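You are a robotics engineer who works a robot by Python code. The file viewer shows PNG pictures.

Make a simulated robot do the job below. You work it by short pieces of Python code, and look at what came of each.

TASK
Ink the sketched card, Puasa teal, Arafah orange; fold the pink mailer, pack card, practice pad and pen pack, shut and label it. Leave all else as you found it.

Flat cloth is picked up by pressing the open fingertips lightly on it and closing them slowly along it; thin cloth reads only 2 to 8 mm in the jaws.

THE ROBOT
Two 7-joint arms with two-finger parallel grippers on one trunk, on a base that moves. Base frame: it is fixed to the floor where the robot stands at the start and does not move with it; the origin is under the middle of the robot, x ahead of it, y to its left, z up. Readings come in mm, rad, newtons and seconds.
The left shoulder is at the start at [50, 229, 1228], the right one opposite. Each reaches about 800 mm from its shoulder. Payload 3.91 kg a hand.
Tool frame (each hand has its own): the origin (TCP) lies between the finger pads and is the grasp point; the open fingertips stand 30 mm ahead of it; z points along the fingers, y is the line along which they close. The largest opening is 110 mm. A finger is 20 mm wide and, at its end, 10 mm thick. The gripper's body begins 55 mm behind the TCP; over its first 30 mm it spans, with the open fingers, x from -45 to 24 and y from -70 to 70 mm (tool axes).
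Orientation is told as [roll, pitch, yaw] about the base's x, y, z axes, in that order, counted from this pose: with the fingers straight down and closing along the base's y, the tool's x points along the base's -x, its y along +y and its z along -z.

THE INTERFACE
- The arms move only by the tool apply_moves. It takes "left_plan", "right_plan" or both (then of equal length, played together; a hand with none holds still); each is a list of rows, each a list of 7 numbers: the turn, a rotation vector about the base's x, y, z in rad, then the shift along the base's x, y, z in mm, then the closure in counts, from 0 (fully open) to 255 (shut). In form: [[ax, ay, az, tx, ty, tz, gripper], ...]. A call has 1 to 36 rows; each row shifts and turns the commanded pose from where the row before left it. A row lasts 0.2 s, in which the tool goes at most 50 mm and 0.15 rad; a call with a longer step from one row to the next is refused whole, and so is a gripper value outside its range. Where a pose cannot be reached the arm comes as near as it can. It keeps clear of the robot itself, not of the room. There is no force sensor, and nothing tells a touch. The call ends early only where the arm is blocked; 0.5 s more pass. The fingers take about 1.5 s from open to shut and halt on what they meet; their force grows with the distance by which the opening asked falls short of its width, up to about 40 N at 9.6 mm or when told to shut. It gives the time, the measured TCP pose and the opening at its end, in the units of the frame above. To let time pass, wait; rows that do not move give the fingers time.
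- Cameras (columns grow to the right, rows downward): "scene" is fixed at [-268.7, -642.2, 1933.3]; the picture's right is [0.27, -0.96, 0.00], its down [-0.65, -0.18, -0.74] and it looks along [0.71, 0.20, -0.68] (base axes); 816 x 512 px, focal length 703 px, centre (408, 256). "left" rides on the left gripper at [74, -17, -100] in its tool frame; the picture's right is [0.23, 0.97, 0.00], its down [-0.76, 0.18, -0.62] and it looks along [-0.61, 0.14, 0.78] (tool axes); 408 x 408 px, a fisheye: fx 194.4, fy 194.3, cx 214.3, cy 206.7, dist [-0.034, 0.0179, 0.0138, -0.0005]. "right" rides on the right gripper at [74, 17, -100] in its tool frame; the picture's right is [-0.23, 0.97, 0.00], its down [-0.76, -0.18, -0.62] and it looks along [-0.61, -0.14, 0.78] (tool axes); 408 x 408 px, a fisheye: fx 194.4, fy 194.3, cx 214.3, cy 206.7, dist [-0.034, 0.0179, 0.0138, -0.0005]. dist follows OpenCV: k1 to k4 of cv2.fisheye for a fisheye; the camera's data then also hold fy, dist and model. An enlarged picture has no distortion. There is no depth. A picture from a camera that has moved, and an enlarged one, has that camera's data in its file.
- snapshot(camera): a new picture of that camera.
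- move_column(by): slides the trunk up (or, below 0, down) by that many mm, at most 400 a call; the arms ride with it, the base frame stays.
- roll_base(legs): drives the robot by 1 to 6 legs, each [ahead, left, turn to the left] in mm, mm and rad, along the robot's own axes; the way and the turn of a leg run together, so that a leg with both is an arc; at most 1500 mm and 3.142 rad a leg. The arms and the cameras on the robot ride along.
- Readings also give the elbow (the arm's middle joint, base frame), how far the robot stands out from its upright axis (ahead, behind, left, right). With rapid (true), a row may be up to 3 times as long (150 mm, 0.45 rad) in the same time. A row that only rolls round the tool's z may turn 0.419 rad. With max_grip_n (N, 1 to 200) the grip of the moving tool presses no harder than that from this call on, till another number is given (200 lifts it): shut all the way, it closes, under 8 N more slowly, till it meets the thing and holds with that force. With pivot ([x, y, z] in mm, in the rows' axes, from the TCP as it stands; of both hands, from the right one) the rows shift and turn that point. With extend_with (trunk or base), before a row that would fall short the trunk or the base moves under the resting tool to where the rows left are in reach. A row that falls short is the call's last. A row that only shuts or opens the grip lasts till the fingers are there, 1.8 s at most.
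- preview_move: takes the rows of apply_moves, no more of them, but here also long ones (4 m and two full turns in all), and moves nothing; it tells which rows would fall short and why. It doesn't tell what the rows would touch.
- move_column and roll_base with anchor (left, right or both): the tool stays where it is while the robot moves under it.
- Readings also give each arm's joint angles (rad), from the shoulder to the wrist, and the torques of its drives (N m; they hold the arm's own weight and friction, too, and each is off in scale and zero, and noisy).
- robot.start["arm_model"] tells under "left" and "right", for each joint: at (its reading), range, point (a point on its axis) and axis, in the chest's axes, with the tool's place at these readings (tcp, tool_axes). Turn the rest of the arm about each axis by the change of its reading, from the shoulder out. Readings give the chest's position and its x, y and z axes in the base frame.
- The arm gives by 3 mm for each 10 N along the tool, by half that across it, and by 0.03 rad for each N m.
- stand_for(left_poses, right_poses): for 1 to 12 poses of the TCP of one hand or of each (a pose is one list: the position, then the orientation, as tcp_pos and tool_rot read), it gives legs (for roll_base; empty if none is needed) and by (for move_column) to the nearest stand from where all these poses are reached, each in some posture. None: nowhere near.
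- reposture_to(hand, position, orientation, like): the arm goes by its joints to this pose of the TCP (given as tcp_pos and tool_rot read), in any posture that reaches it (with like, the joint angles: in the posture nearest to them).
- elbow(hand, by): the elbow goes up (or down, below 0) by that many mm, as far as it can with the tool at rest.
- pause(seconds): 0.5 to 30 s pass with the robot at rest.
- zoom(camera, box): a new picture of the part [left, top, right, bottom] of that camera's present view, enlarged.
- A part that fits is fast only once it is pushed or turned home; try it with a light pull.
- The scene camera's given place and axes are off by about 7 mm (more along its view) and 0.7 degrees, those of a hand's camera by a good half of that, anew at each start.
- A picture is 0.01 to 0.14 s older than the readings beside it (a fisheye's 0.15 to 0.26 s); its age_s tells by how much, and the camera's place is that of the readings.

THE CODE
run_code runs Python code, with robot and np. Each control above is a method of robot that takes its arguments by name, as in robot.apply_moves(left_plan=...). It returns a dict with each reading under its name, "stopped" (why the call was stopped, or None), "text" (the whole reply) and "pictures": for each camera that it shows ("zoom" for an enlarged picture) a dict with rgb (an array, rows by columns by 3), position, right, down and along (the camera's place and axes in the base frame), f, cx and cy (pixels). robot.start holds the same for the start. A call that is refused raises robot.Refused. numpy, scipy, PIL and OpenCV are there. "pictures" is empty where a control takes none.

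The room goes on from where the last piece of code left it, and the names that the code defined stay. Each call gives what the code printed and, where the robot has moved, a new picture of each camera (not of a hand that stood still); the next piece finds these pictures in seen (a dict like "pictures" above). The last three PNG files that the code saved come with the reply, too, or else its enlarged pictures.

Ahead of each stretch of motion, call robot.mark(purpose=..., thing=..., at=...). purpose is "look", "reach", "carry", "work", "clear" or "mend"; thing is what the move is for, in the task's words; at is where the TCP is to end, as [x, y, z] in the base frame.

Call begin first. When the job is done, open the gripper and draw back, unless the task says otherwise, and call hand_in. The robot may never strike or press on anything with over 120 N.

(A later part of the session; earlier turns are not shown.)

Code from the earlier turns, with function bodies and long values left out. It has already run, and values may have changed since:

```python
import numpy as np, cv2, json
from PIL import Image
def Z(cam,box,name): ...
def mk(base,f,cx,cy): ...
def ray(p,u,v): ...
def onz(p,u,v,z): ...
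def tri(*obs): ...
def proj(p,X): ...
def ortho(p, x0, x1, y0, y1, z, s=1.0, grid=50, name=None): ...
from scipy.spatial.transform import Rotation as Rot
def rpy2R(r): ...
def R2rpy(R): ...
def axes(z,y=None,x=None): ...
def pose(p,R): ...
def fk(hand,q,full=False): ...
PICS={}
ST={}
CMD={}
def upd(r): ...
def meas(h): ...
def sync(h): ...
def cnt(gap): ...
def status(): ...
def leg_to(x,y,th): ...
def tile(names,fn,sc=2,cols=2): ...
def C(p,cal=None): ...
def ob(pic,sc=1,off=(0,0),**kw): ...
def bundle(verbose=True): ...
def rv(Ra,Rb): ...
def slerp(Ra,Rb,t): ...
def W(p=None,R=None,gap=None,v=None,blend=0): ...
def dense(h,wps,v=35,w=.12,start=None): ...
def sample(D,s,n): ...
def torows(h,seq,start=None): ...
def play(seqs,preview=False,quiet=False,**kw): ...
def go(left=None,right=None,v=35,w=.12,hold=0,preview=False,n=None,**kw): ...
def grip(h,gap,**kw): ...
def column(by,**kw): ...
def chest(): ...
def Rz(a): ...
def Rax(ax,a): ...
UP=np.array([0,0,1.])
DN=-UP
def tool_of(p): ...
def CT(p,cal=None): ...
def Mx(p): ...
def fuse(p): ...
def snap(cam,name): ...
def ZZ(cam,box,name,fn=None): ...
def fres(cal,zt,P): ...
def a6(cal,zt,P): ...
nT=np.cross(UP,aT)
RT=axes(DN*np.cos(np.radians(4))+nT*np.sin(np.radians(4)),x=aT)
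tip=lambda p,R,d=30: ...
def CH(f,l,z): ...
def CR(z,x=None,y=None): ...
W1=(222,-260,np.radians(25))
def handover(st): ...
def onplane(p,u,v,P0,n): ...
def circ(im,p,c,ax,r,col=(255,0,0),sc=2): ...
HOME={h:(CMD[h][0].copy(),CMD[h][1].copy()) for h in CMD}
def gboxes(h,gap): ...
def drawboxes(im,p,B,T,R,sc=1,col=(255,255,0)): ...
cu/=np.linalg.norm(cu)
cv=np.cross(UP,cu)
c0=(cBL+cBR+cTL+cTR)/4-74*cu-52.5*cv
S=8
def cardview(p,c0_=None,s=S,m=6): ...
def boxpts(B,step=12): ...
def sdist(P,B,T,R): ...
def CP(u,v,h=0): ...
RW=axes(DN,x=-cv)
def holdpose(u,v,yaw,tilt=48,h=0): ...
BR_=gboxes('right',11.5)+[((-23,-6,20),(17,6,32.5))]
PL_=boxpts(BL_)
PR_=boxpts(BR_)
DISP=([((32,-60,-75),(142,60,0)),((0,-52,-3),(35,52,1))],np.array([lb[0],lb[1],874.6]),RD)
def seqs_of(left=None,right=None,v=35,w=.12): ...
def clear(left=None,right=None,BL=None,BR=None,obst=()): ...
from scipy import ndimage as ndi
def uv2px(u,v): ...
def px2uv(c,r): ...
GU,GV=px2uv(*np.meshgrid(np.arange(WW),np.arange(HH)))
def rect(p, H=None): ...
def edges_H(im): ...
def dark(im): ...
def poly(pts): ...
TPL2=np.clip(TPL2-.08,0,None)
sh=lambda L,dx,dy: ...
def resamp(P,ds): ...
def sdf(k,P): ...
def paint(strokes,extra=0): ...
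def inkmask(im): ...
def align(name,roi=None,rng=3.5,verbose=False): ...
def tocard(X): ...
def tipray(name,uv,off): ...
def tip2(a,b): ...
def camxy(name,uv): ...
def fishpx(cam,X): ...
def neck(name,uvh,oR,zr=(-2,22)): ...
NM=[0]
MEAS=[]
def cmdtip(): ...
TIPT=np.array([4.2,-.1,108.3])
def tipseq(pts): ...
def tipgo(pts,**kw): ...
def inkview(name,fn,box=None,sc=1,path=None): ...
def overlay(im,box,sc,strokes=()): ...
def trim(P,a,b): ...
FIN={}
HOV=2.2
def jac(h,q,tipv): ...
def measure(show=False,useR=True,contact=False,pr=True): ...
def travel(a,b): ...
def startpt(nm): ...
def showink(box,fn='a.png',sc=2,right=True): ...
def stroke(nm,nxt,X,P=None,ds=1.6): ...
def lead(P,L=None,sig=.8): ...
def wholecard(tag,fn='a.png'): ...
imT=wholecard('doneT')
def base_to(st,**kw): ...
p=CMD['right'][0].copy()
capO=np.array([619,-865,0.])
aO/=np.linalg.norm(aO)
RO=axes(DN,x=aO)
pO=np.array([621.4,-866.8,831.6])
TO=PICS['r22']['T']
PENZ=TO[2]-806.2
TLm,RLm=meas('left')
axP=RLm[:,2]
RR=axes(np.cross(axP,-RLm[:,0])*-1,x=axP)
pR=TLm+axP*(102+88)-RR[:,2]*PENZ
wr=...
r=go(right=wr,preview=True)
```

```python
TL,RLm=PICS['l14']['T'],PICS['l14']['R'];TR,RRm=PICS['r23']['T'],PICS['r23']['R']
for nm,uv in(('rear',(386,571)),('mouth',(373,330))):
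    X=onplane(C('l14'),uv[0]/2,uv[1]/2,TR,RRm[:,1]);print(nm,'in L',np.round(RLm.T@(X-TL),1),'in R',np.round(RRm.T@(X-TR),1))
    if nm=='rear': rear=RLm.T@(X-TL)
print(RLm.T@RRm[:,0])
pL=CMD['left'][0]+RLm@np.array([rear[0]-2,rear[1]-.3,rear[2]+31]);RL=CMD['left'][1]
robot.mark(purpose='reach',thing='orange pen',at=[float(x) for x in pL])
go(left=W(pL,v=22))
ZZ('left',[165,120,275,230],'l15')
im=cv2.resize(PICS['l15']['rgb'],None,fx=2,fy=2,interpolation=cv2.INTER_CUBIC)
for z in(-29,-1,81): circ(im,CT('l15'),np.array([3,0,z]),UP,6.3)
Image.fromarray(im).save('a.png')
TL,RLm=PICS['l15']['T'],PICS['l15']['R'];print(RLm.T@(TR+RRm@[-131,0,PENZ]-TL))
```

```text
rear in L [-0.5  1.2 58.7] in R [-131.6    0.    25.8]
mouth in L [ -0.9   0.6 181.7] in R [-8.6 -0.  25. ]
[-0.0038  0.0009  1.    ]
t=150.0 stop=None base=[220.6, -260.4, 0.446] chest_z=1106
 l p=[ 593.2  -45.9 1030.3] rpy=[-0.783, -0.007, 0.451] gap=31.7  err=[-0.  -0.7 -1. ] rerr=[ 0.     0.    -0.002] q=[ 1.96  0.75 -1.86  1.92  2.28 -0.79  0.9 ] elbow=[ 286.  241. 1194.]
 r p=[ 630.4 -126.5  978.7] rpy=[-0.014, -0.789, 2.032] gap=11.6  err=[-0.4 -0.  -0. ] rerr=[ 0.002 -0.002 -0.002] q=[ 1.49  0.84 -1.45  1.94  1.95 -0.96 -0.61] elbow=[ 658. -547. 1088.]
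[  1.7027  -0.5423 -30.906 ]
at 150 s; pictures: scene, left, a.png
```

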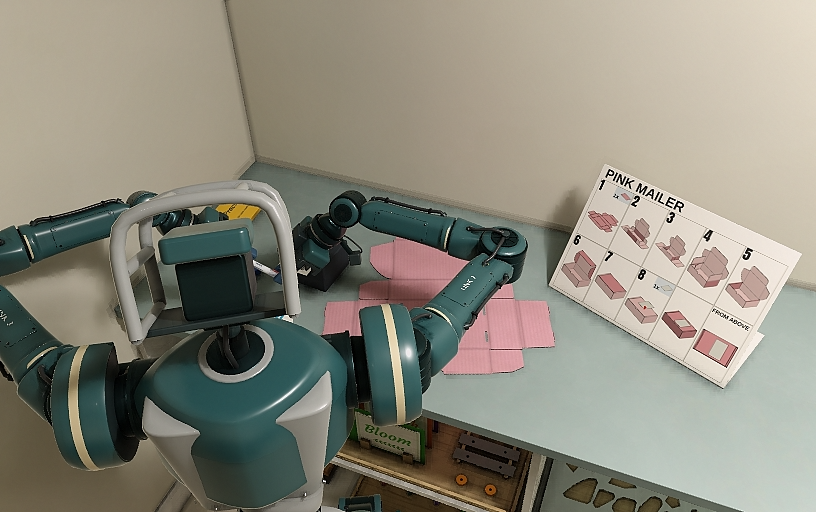

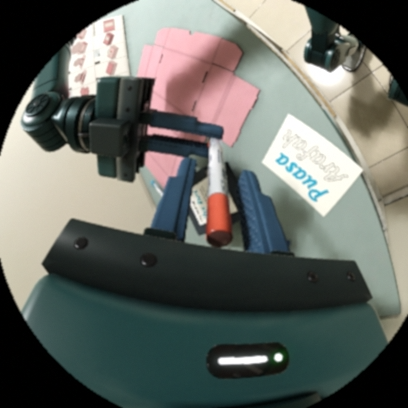

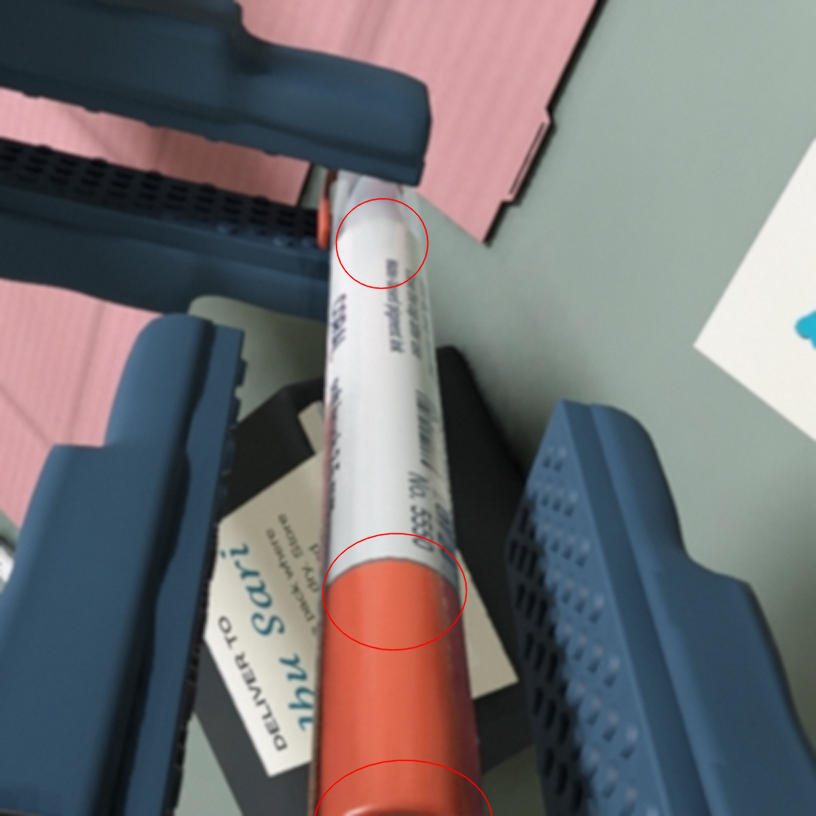

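```python
grip('left',0,quiet=True)
ZZ('left',[165,120,275,230],'l16');ZZ('right',[200,185,240,225],'r24')
HOME={h:(CMD[h][0].copy(),CMD[h][1].copy()) for h in CMD}
REL0=(PICS['l16']['T'],PICS['l16']['R'],PICS['r24']['T'],PICS['r24']['R']);axP=RRm[:,0]
robot.mark(purpose='work',thing='cap of the orange pen',at=[float(x) for x in CMD['left'][0]-axP*48])
go(left=[W(CMD['left'][0]-axP*14,v=4),W(CMD['left'][0]-axP*48,v=12)])
ZZ('left',[190,115,240,165],'l17');tile(['l16','l17'],'a.png',sc=1.5)
pts=np.vstack([FIN[k][::2,:2] for k in('h1','h2','d2')])
for v_,yaw,tilt in((85,0,48),(88,10,48),(90,20,48),(92,10,50),(92,0,50),(95,10,50),(95,20,50),(92,15,45)):
    pH,RH=holdpose(141,v_,yaw,tilt)
    print(v_,yaw,tilt,'pen',round(min(sdist(PL_@RW.T+CP(u,v)-RW@TIPT,BR_,pH,RH).min() for u,v in pts),1),'disp',round(sdist(PR_@RH.T+pH,*DISP).min(),1))
```

```text
t=152.6 stop=None base=[220.6, -260.4, 0.446] chest_z=1105
 l p=[ 577.8  -13.9 1067.1] rpy=[-0.783, -0.007, 0.453] gap=11.4  err=[-0.3  1.   1.7] rerr=[0. 0. 0.] q=[ 2.03  0.84 -1.82  1.9   2.36 -0.92  0.85] elbow=[ 257.  252. 1193.]
 r p=[ 630.4 -126.5  978.7] rpy=[-0.014, -0.789, 2.032] gap=11.6  err=[-0.4 -0.  -0. ] rerr=[ 0.002 -0.002 -0.002] q=[ 1.49  0.84 -1.45  1.94  1.95 -0.96 -0.61] elbow=[ 657. -548. 1087.]
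85 0 48 pen 5.2 disp 11.4
88 10 48 pen 2.7 disp 19.2
90 20 48 pen -0.4 disp 25.6
92 10 50 pen 4.9 disp 18.7
92 0 50 pen 8.4 disp 9.3
95 10 50 pen 4.6 disp 15.9
95 20 50 pen 1.3 disp 23.7
92 15 45 pen -2.9 disp 19.9
at 153 s; pictures: scene, left, a.png
```

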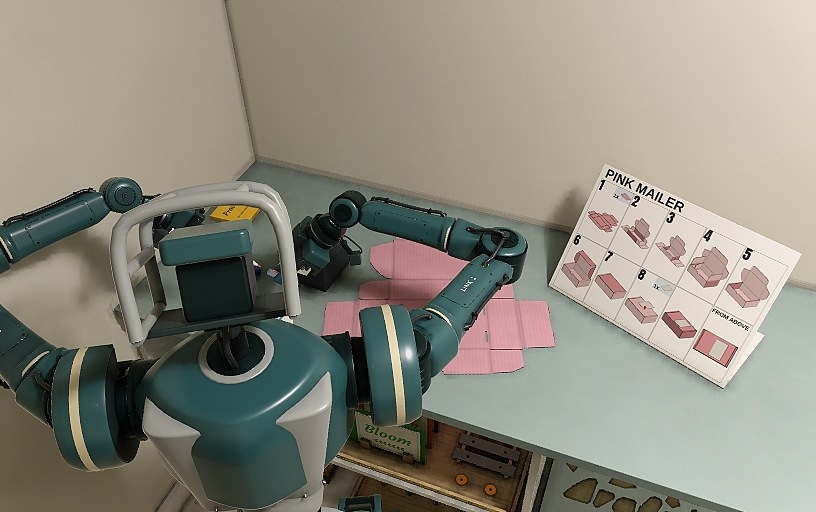

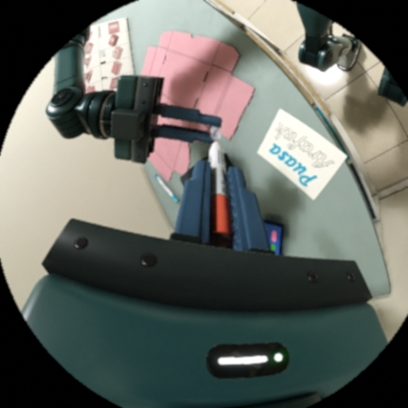

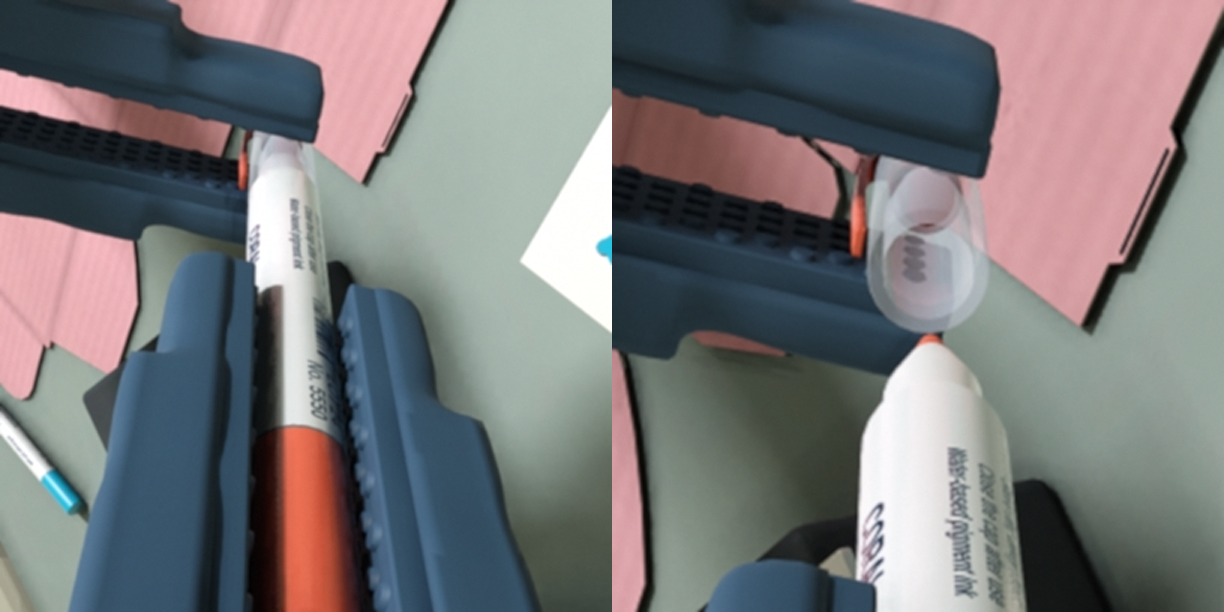

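```python
RW=Rax(cv,-10)@axes(DN,x=-cv);print(RW[:,2]@cu)
TIPT=np.array([2.,-.1,106.]);TIPL=TIPT.copy()
BL_=gboxes('left',11.5)+[((-4.5,-6.5,-33),(8.5,6.5,90)),((0,-3,90),(4,3,106))];PL_=boxpts(BL_)
for v_,yaw,tilt in((88,5,48),(90,8,49),(92,10,50)):
    pH,RH=holdpose(142,v_,yaw,tilt)
    print(v_,yaw,tilt,'pen',round(min(sdist(PL_@RW.T+CP(u,v)-RW@TIPT,BR_,pH,RH).min() for u,v in pts),1),'disp',round(sdist(PR_@RH.T+pH,*DISP).min(),1))
HP=(142,90,8,49)
pHh,RH=holdpose(*HP,h=12);s0=FIN['A1'][0]
pW=CP(s0[0],s0[1],20)-RW@TIPT
wl=[W(CMD['left'][0]+np.array([-5,25,10]),slerp(CMD['left'][1],RW,.3),blend=20),W(pW,RW)]
wr=[W(pHh+np.array([-25,-30,75]),slerp(CMD['right'][1],RH,.8),blend=30),W(pHh,RH)]
clear(wl,wr)
r=go(left=wl+[W(CP(126,54,5)-RW@TIPT),W(CP(134,42,0)-RW@TIPT)],right=wr+[W(holdpose(*HP)[0]),W(v=1,p=holdpose(*HP,h=-3)[0])],preview=True)
```

```text
0.17364817766693033
88 5 48 pen 11.4 disp 15.2
90 8 49 pen 13.8 disp 17.9
92 10 50 pen 16.0 disp 18.5
[[ 24  34  45  54  60  62  65  70  76  82  86  90  92  87  82  81]
 [188 187 186 183 174 160 145 129 114  99  85  70  55  41  27  20]
 [141 136 131 126 121 117 112 108 102  96  89  80  69  49  25  12]
 [109 105  99  94  90  86  83  79  73  67  61  56  51  43  31  21]]
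20 rows; every row is in reach
at 153 s; pictures: scene
```

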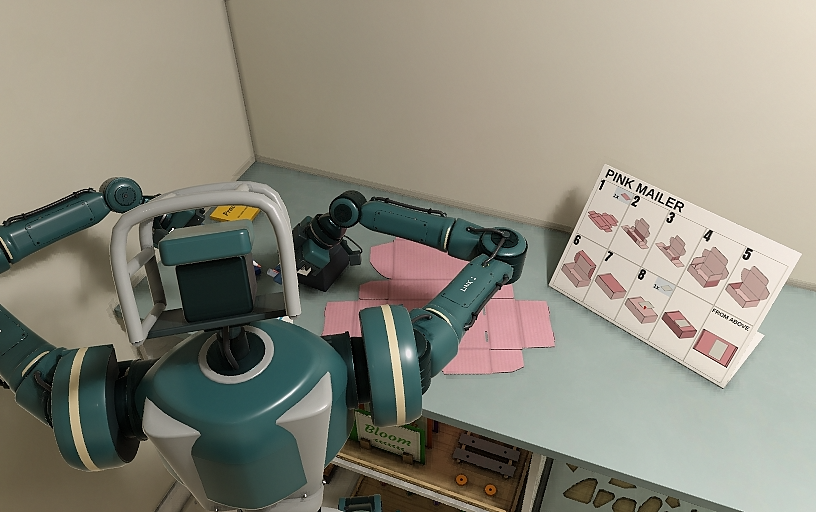

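```python
robot.mark(purpose='reach',thing='sketched card',at=[float(x) for x in pW])
wr2=wr[:-1]+[W(pHh,RH),W(holdpose(*HP,h=-2.2)[0],v=4)]
go(left=wl,right=wr2)
c=fishpx('right',CP(s0[0],s0[1],24));ZZ('right',[c[0]-34,c[1]-30,c[0]+24,c[1]+28],'r25');ZZ('left',[190,115,240,165],'l18');ZZ('left',[180,85,250,155],'l18b')
tile(['l18','r25'],'a.png');print(ST['right_joint torques'])
```

```text
t=157.1 stop=None base=[220.6, -260.4, 0.446] chest_z=1105
 l p=[598.6   8.2 926.4] rpy=[-0.174, -0.002, 0.292] gap=11.4  err=[-0.5  1.   1.6] rerr=[ 0.001 -0.002 -0.001] q=[ 1.98  0.48 -2.08  1.74  2.01 -1.08  0.9 ] elbow=[ 348.  198. 1210.]
 r p=[ 669.7 -110.3  832.1] rpy=[0.861, -0.002, 0.151] gap=11.6  err=[-1.2  0.3  2.3] rerr=[ 0.006 -0.001 -0.002] q=[ 1.38  0.79 -1.81  1.82  1.7  -0.42  1.11] elbow=[ 658. -533. 1054.]
[8.43, 0.56, 7.71, 0.89, 0.15, 0.47, 0.01]
at 157 s; pictures: scene, right, left, a.png
```

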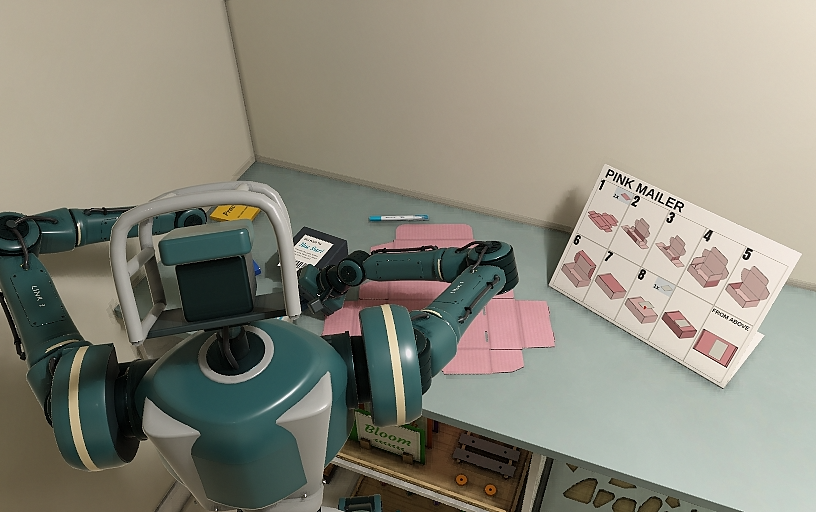

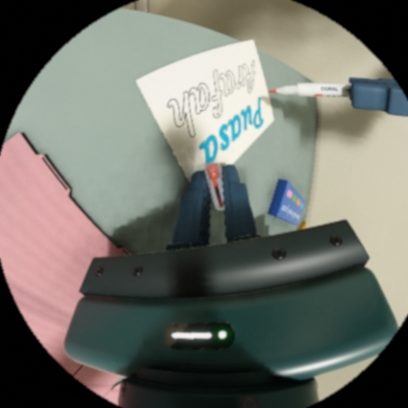

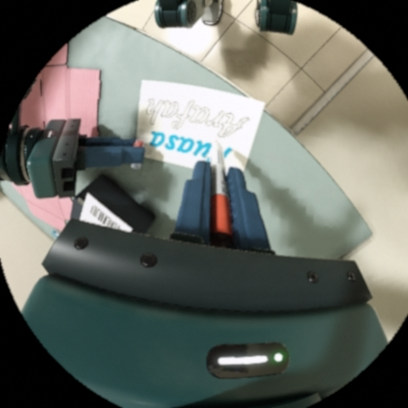

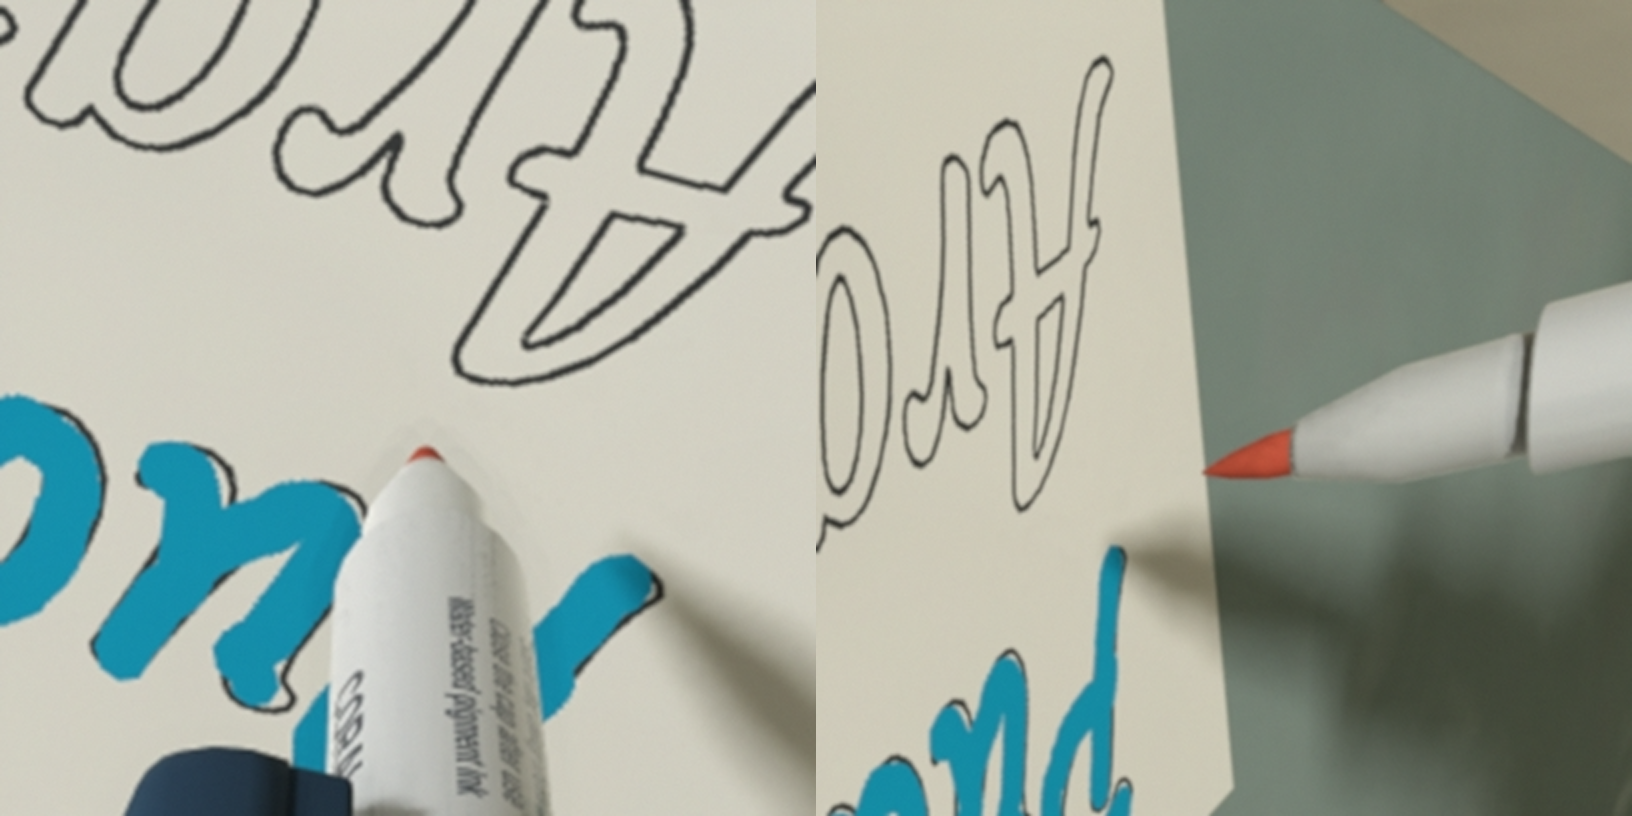

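```python
def tealedge(im):
    f=im.astype(np.float32);t=np.clip(((f[...,2]-f[...,0])/(f.sum(2)+1)-.0)/.2,0,1);t=cv2.GaussianBlur(np.float32(t>.5),(0,0),2)
    return np.hypot(cv2.Sobel(t,-1,1,0),cv2.Sobel(t,-1,0,1))*.28
TPL3=np.float32(np.where(GV>61,tealedge(imT)*(GV<98.5),TPL2))
def align(name,roi=None,rng=4.5):
    im,ok=rect(C(name));d=np.clip(dark(im)-.08,0,None);t,o=inkmask(im)
    d=d*~(cv2.dilate(np.uint8(t|o),np.ones((13,13),np.uint8))>0)*(GV<60)+tealedge(im)*(GV>61)*(GV<99)
    ok=ok&(cv2.GaussianBlur(im.astype(np.float32).mean(2),(0,0),6)>70)&poly([(4,4),(144,4),(144,101),(4,101)])
    if roi is not None: ok&=np.hypot(GU-roi[0],GV-roi[1])<roi[2]
    k=int(rng*S);a=np.float32(d*ok);b=cv2.copyMakeBorder(TPL3,k,k,k,k,cv2.BORDER_CONSTANT,value=0)
    cc=cv2.matchTemplate(b,a,cv2.TM_CCORR);r,c=np.unravel_index(cc.argmax(),cc.shape)
    f=lambda y:.5*(y[0]-y[2])/(y[0]-2*y[1]+y[2]) if len(y)==3 else 0
    return np.array([(c-k+f(cc[r,max(c-1,0):c+2]))/S,-(r-k+f(cc[max(r-1,0):r+2,c]))/S])
AXC=np.array([-RW[:,2]@cu,-RW[:,2]@cv,-RW[2,2]])
def neck(name,uvh,oR,zr=(-2,20)):
    ts=np.arange(zr[0],zr[1],.05);p=C(name);Q=np.array(uvh)+ts[:,None]*AXC
    uv=proj(p,np.array([CP(q[0]-oR[0],q[1]-oR[1],q[2]) for q in Q]))-.5
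    f=p['rgb'].astype(np.float32);ch=np.abs(f[...,0]-f[...,1])/(f.sum(2)+1)
    pr=ndi.map_coordinates(ch,[uv[:,1],uv[:,0]],order=1)
    hi=np.percentile(pr,85);lo=np.median(pr[-60:]);th=(hi+lo)/2;i=np.where(pr>th)[0].max()
    return Q[i,2]
TIPXY=camxy('l18',(426/2,446/2))
oL=align('l18');oR=align('r25');print(oL,align('l18b'),oR)
X,e=tip2(tipray('l18',(426/2,446/2),oL),tipray('r25',((1203-816)/2,472/2),oR));print(X,e)
LB=neck('r25',X,oR)-X[2];print('LB',LB)
Xw,e=tri((C('l18'),426/2,446/2),(C('r25'),(1203-816)/2,472/2));print(PICS['l18']['R'].T@(Xw-PICS['l18']['T']))
OFF=X-tocard(CMD['left'][0]+RW@TIPL);print(OFF)
def measure(show=False,useR=True,contact=False,pr=True):
    NM[0]+=1;n='w%d'%NM[0];g=cmdtip()
    ZZ('left',[178,108,254,184],n+'L');oL=align(n+'L');p=PICS[n+'L']
    Q,d=tipray(n+'L',(TIPXY[0]*p['f']+p['cx'],TIPXY[1]*p['f']+p['cy']),oL)
    hk=(p['T']+p['R']@TIPT)[2]-c0[2];h=-.2 if contact else g[2]
    if useR:
        c=fishpx('right',CP(*g)+UP*4);ZZ('right',[c[0]-34,c[1]-26,c[0]+22,c[1]+34],n+'R');oR=align(n+'R',(g[0]+5,g[1]+10,42))
        try:
            for _ in range(4): h=neck(n+'R',np.r_[Q+d*h,h],oR)-LB
        except Exception as e: print(e)
    X=np.r_[Q+d*(-.2 if contact else h),h];raw=tocard(CMD['left'][0]+RW@TIPT);MEAS.append((n,g,X,hk,dict(ST),raw,contact))
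    if pr: print(n,'aim',np.round(g,1),'err',np.round(X-g,2),'seen-raw',np.round(X-raw,2),'hk %.1f'%hk,'oL',np.round(oL,1),'rpy',ST['left_tool_rot'])
    if show: tile([n+'L',n+'R'],'a.png',sc=1.5)
    return X
measure()
s0=startpt('A1');g=cmdtip()
robot.mark(purpose='work',thing='ink Arafah on the card with the orange pen',at=[float(x) for x in CP(s0[0],s0[1],0)-RW@TIPL])
tipgo([np.r_[s0,z] for z in(17,11,6.5,4,HOV+.3)])
X=measure(True)
```

```text
[2.331  1.7832] [2.2733 1.4288] [2.1526 2.1693]
[40.1898 53.0872 21.0813] 0.0727241409689725
LB 8.223144737651946
[  1.4318  -0.096  106.4989]
[1.0798 1.4371 1.0813]
w26 aim [40.2 53.1 21.1] err [-0.04 -0.33  0.  ] seen-raw [1.03 1.11 1.08] hk 21.5 oL [2.3 1.5] rpy [-0.174, -0.002, 0.292]
w27 aim [39.1 51.7  2.5] err [ 0.85  0.54 -0.59] seen-raw [1.93 1.97 0.49] hk 2.9 oL [1.5 2.4] rpy [-0.176, -0.002, 0.294]
at 158 s; pictures: scene, left, a.png
```

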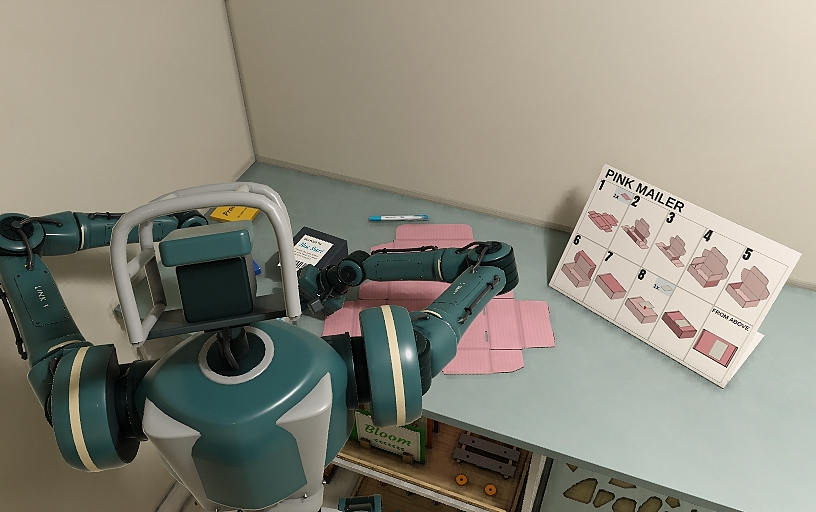

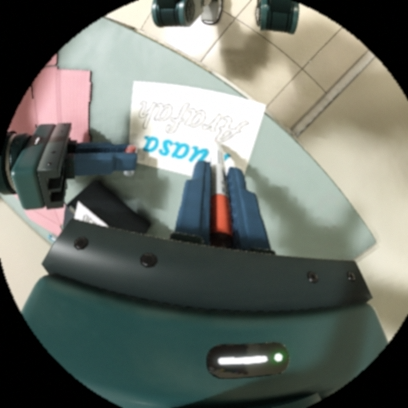

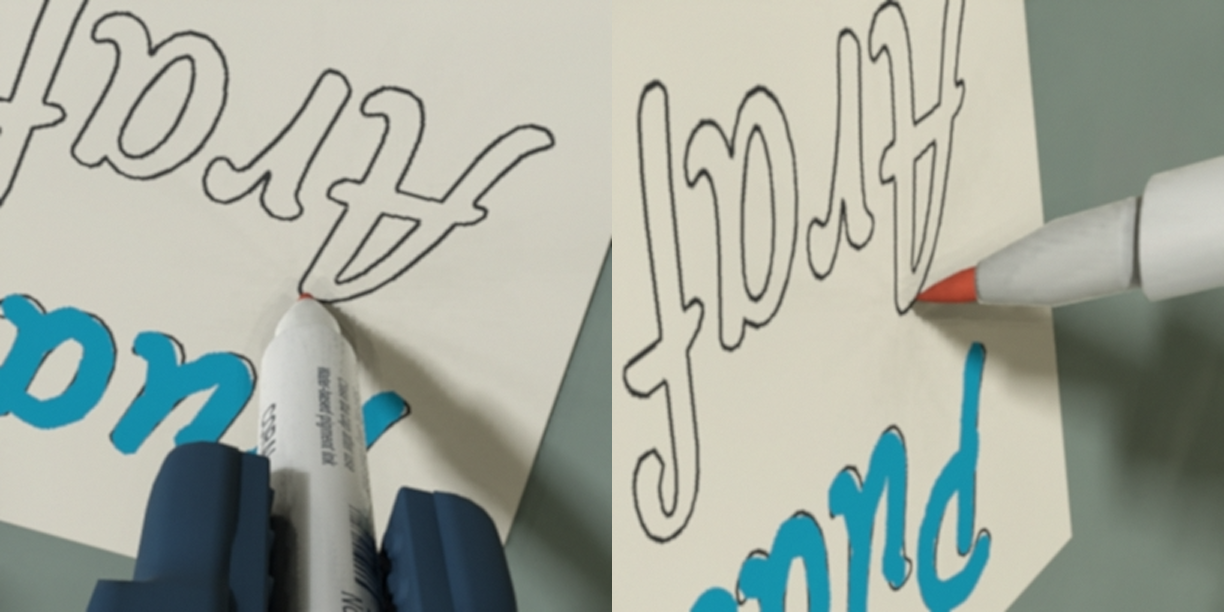

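```python
OFF=np.array([1.4,.6,.55]);DEPTH=-1.3
P=resamp(FIN['A2'][:,:2],1.5);Cm,T=lead(P);g=cmdtip();L0=g[:2]+(P[0]-X[:2])*.85;print(len(P))
pts=[np.r_[L0,.8],np.r_[L0,DEPTH+.4],np.r_[L0,DEPTH]]+[np.r_[q,DEPTH] for q in Cm[:5]]
i=5
for j in(5,12,17):
    tipgo(pts if j==5 else [np.r_[q,DEPTH] for q in Cm[i:j]]);i=j
    X=measure(contact=True,pr=False);e=X[:2]-P[j-1]
    print(j,'dir',np.round(T[j-1],2),'err',np.round(e,2),'h %.2f'%X[2],'seen-raw',np.round(X-MEAS[-1][5],2))
    OFF[:2]+=e*.6
    if np.abs(e).max()>1.6: break
def showink(box,fn='a.png',sc=2,right=True):
    n='w%d'%NM[0];ZZ('left',[172,92,268,178],'_v')
    ims=[overlay(inkview('_v',None,box,sc),box,sc)]
    if right and n+'R' in PICS: ims.append(overlay(inkview(n+'R',None,box,sc),box,sc))
    Image.fromarray(np.hstack(ims)).save(fn)
showink((10,18,55,60));print(OFF)
```

```text
21
5 dir [-0.35 -0.94] err [1.   1.63] h -0.15 seen-raw [3.03 3.35 1.7 ]
[1.9997 1.5759 0.55  ]
at 160 s; pictures: scene, left, a.png
```

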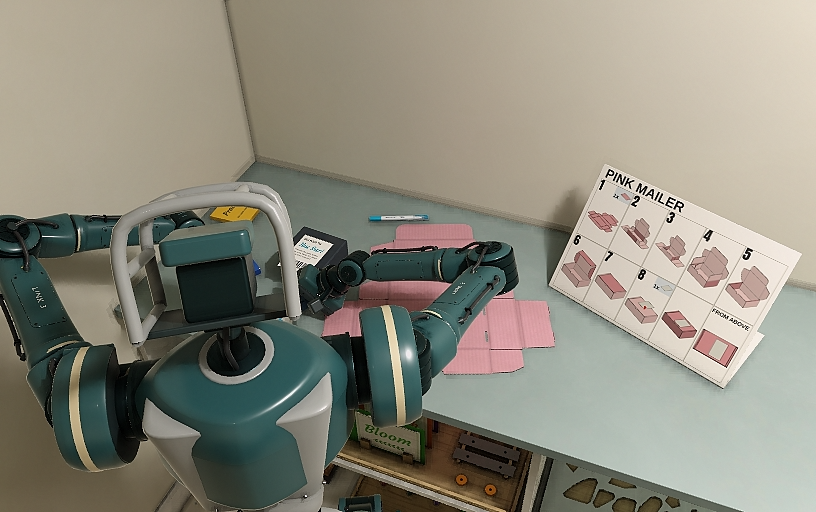

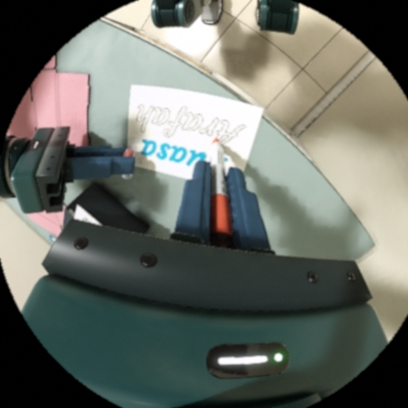

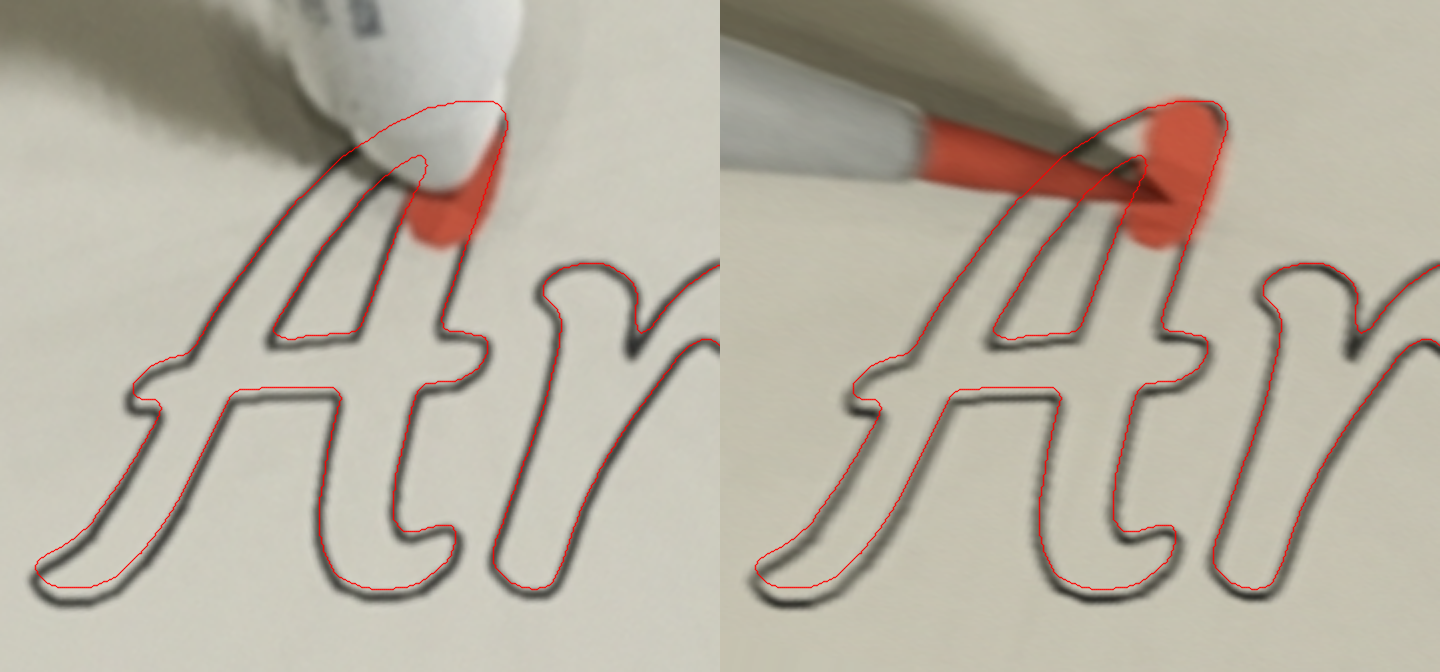

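```python
ZZ('left',[120,72,278,196],'t');ZZ('right',[128,32,282,186],'t2')
for n in('t','t2','l9_card','doneT'):
    H,cs=edges_H(rect(C(n))[0]);print(n,np.round(cs,2).tolist())
print(align('t',(35,35,25)),align('t',(110,35,25)),align('t',(100,75,22)),align('t2',(35,35,25)),align('t2',(110,35,25)),align('t2',(60,75,22)))
H,cs=edges_H(rect(C('t'))[0]);Image.fromarray(overlay(rect(C('t'),H)[0].copy(),(-6+.07,-6,154,111-.07),1)).save('a.png')
```

```text
t [[-2.07, -4.31], [146.38, -1.75], [144.44, 103.32], [-3.95, 101.96]]
t2 [[-2.36, -2.98], [146.63, -0.59], [144.85, 105.37], [-3.58, 102.81]]
l9_card [[-0.7, -0.5], [147.05, -0.51], [147.32, 104.31], [-0.75, 104.89]]
doneT [[-1.47, -0.86], [147.37, 0.18], [146.81, 105.8], [-2.33, 105.0]]
[2.6843 3.4588] [2.5614 2.208 ] [3.1051 2.2109] [2.6117 2.0565] [2.3619 0.8851] [3.2469 1.2476]
at 160 s; pictures: a.png
```

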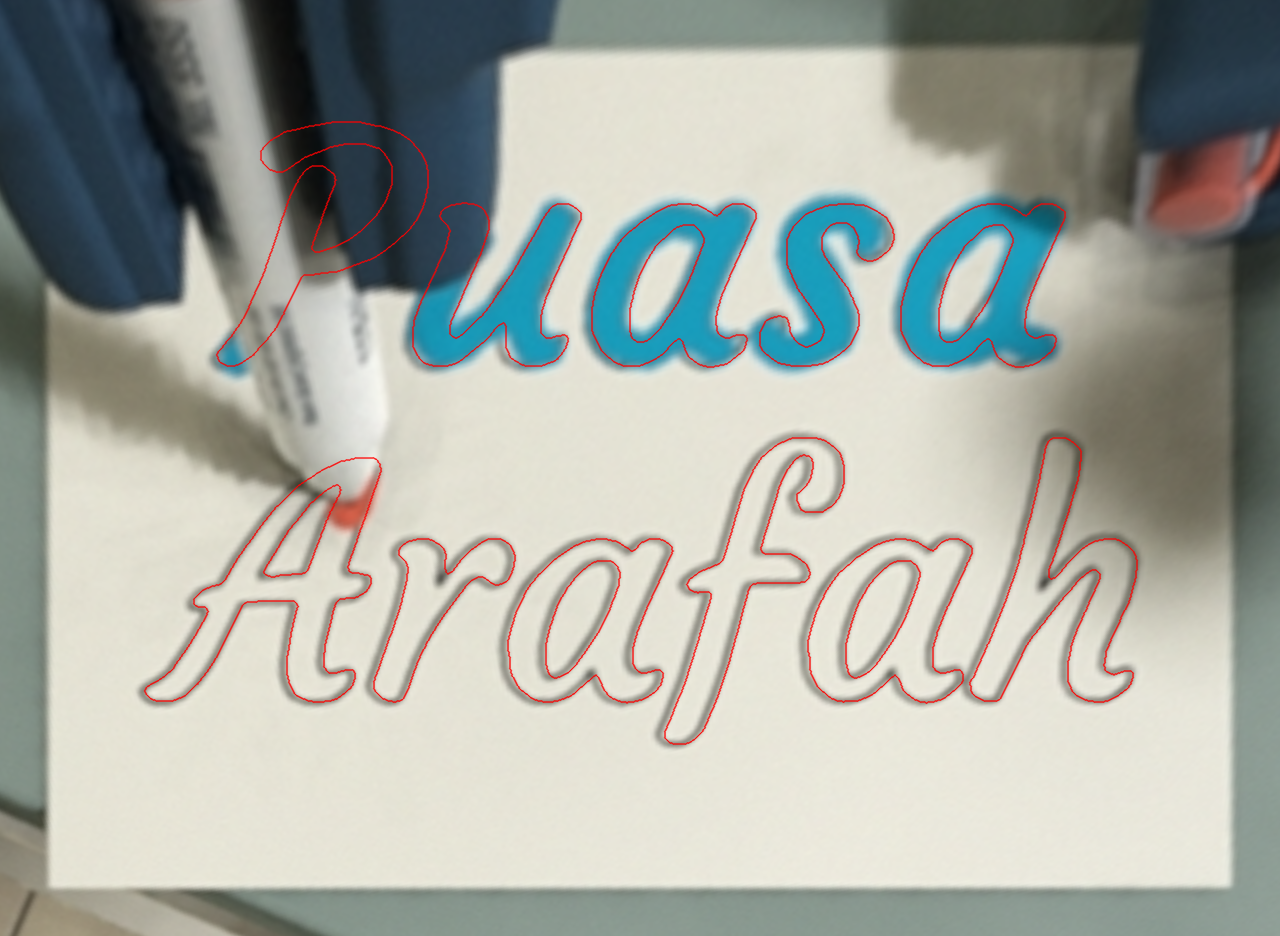

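```python
ref=PICS['t2']
for n in('r25','w26R','w27R','w28R','t2'):
    p=dict(PICS[n]);p.update({k:ref[k] for k in('position','right','down','along')});PICS['_c']=p
    print(n,np.round(align('_c',(35,35,22)),2),np.round(align('_c',(55,35,18)),2),np.round(PICS[n]['T'],1))
```

```text
r25 [2.82 2.01] [2.66 1.64] [ 669.6 -109.2  832.3]
w26R [2.85 1.97] [2.65 1.62] [ 669.6 -109.2  832.3]
w27R [2.71 2.02] [2.6  1.69] [ 669.7 -109.   832.4]
w28R [2.49 2.15] [2.44 1.78] [ 669.7 -109.   832.4]
t2 [2.63 2.06] [2.58 1.7 ] [ 669.7 -109.   832.4]
at 160 s; pictures: none, as the robot has not moved
```

```python
gw=CP(*cmdtip());Xold=X.copy()
rawold=tocard(CMD['left'][0]+RW@TIPL)
c0=c0+cu*-1.9+cv*-3.0;cu=Rz(.87)@cu;cv=np.cross(UP,cu)
TPL3=np.float32(np.where(GV>61,tealedge(imT)*(GV<98.5)*.4,TPL2))
rawnew=tocard(CMD['left'][0]+RW@TIPL);OFF=OFF-(rawnew-rawold)
X=measure(contact=True,pr=False);print(X,P[4],'seen-raw',X-MEAS[-1][5],'lead',Cm[4]-P[4])
OFF[:2]=(X-MEAS[-1][5])[:2]+(Cm[4]-P[4])*1.0;print(OFF)
i=5
for j in(11,16):
    tipgo([np.r_[q,DEPTH] for q in Cm[i:j]]);i=j
    X=measure(contact=True,pr=False);e=X[:2]-P[j-1]
    print(j,'dir',np.round(T[j-1],2),'err',np.round(e,2),'h %.2f'%X[2],'seen-raw',np.round(X-MEAS[-1][5],2))
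    OFF[:2]+=e*.6
    if np.abs(e).max()>1.3: break
showink((10,18,55,60));print(OFF,i)
```

```text
[38.3997 48.0081 -0.1015] [37.1965 46.0415] seen-raw [0.6163 1.2616 1.7485] lead [-0.6273 -1.1266]
[-0.0109  0.135   0.55  ]
11 dir [-0.37 -0.93] err [-0.69 -0.33] h -0.10 seen-raw [-0.05  0.92  1.75]
16 dir [-0.14 -0.99] err [-0.53  1.14] h -0.15 seen-raw [-0.65  2.33  1.7 ]
[-0.7456  0.6196  0.55  ] 16
at 163 s; pictures: scene, left, a.png
```

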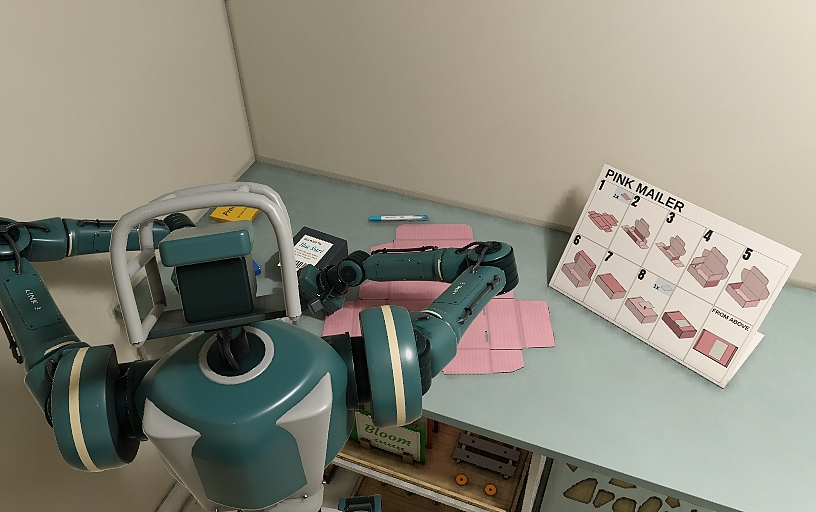

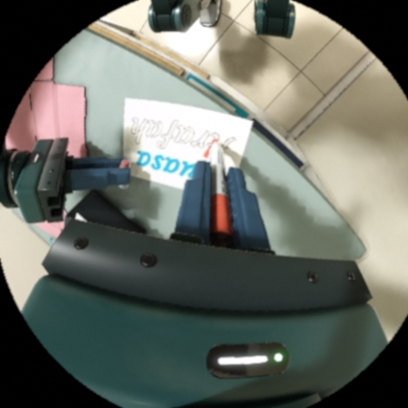

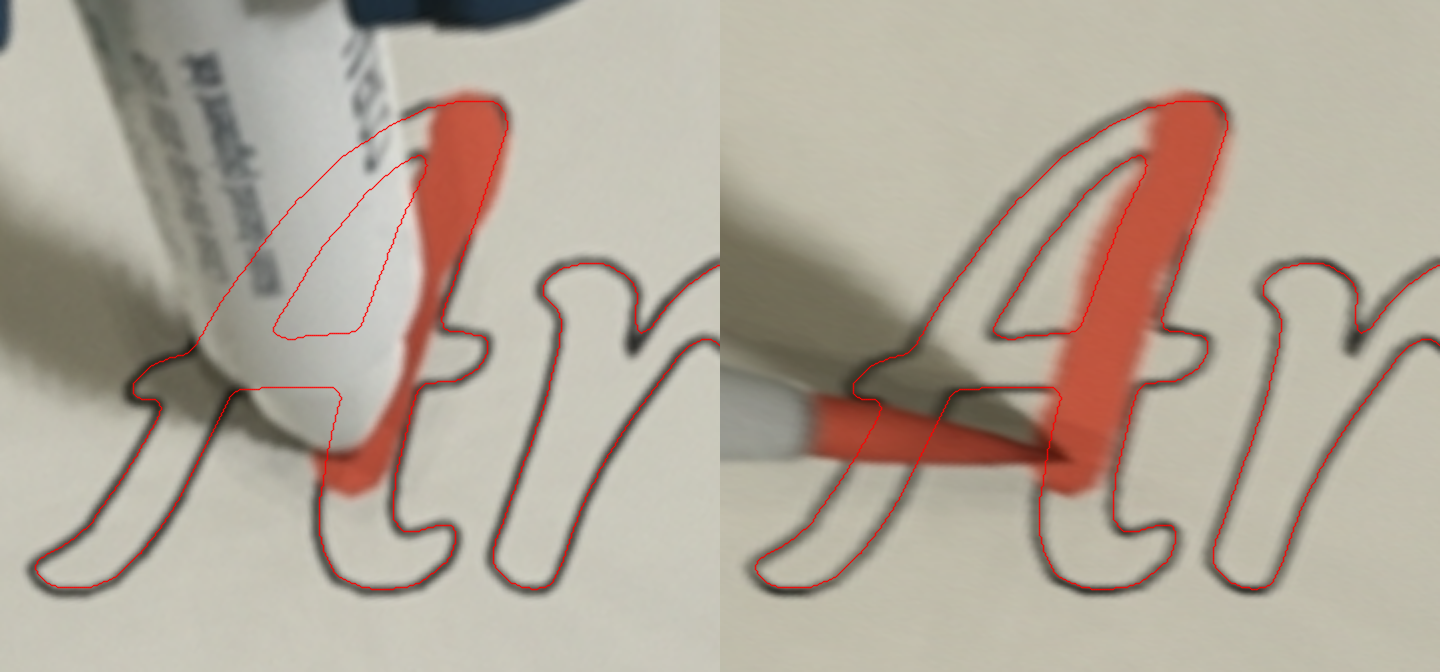

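```python
OFF[:2]=[-.75,.35]
Cm[-1]=Cm[-1]*.85+P[-1]*.15
tipgo([np.r_[q,DEPTH] for q in Cm[16:]]+[np.r_[Cm[-1],DEPTH],np.r_[Cm[-1],2.2]]+travel(Cm[-1],startpt('A1')))
USER=True;X=measure()
X=stroke('A1','A3',X)
showink((8,18,55,60))
```

```text
w32 aim [39.1 51.7  2.2] err [-0.6   0.04  0.39] seen-raw [-1.35  0.39  0.94] hk 3.3 oL [-2.6  0. ] rpy [-0.177, 0.002, 0.292]
w33 aim [20.8 36.2  2.2] err [-0.76 -0.88  0.69] seen-raw [-1.51 -0.53  1.24] hk 2.9 oL [-1.8 -0.4] rpy [-0.177, 0.002, 0.291]
at 172 s; pictures: scene, left, a.png
```

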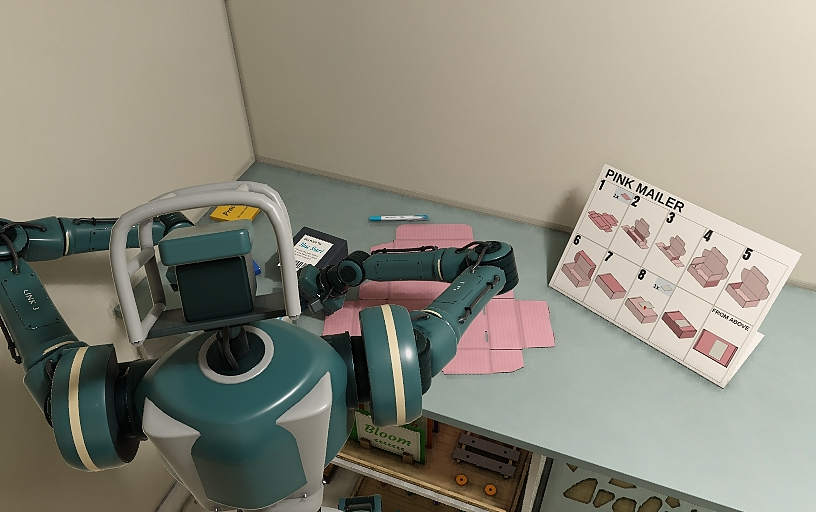

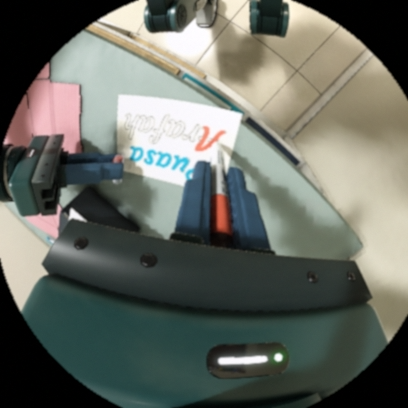

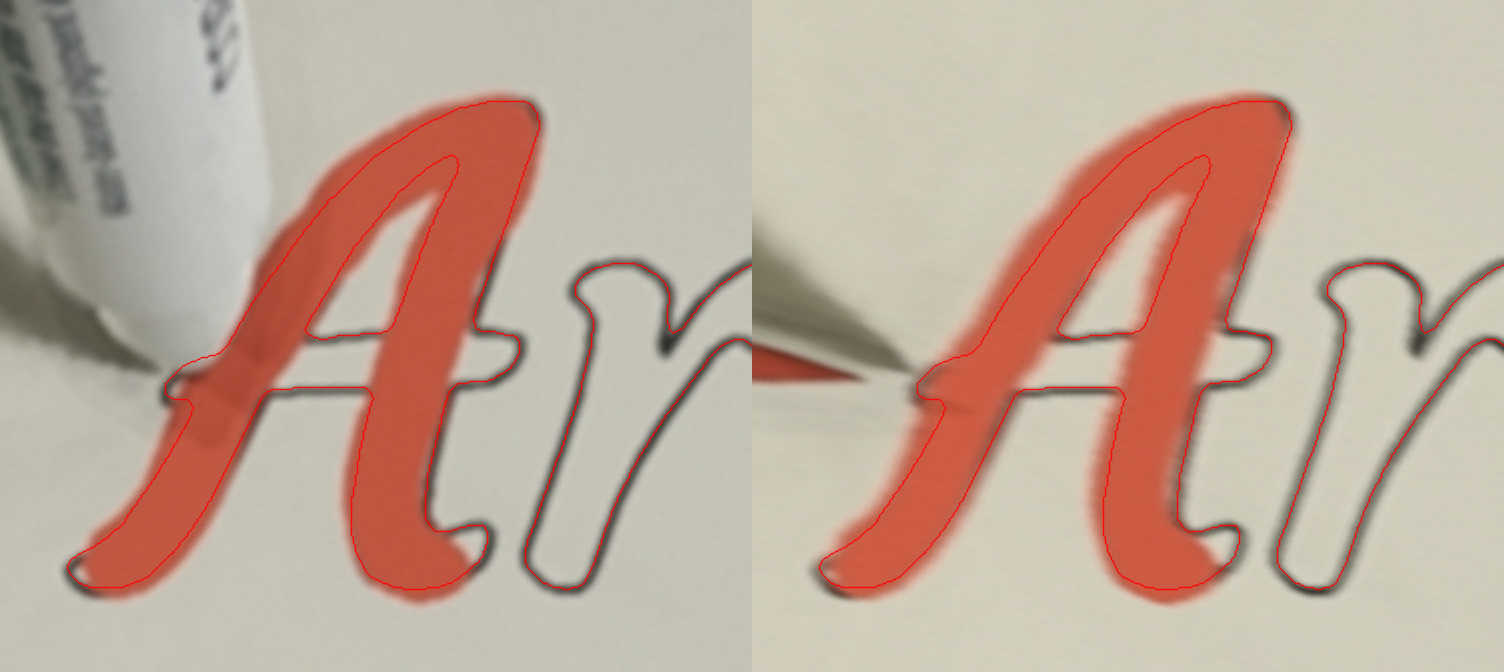

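```python
g=cmdtip();OFF[:2]=[-1.2,.05];LEAD=np.array([2.0,1.2])
X=stroke('A3','r1',X)
X=stroke('r1','r2',X)
X=stroke('r2','c1',X)
showink((12,18,72,60),right=False)
```

```text
w34 aim [46.4 41.7  2.2] err [-0.06 -0.73  0.59] seen-raw [-1.26 -0.68  1.14] hk 3.3 oL [-2.4  0.8] rpy [-0.177, 0.002, 0.292]
w35 aim [47.6 35.5  2.2] err [ 0.04 -0.93  0.74] seen-raw [-1.16 -0.88  1.29] hk 3.5 oL [-0.5  0. ] rpy [-0.177, 0.002, 0.291]
w36 aim [73.1 40.4  2.2] err [-0.23 -0.26  0.89] seen-raw [-1.43 -0.21  1.44] hk 4.0 oL [-2.3  0.5] rpy [-0.177, 0.002, 0.292]
at 185 s; pictures: scene, left, a.png
```

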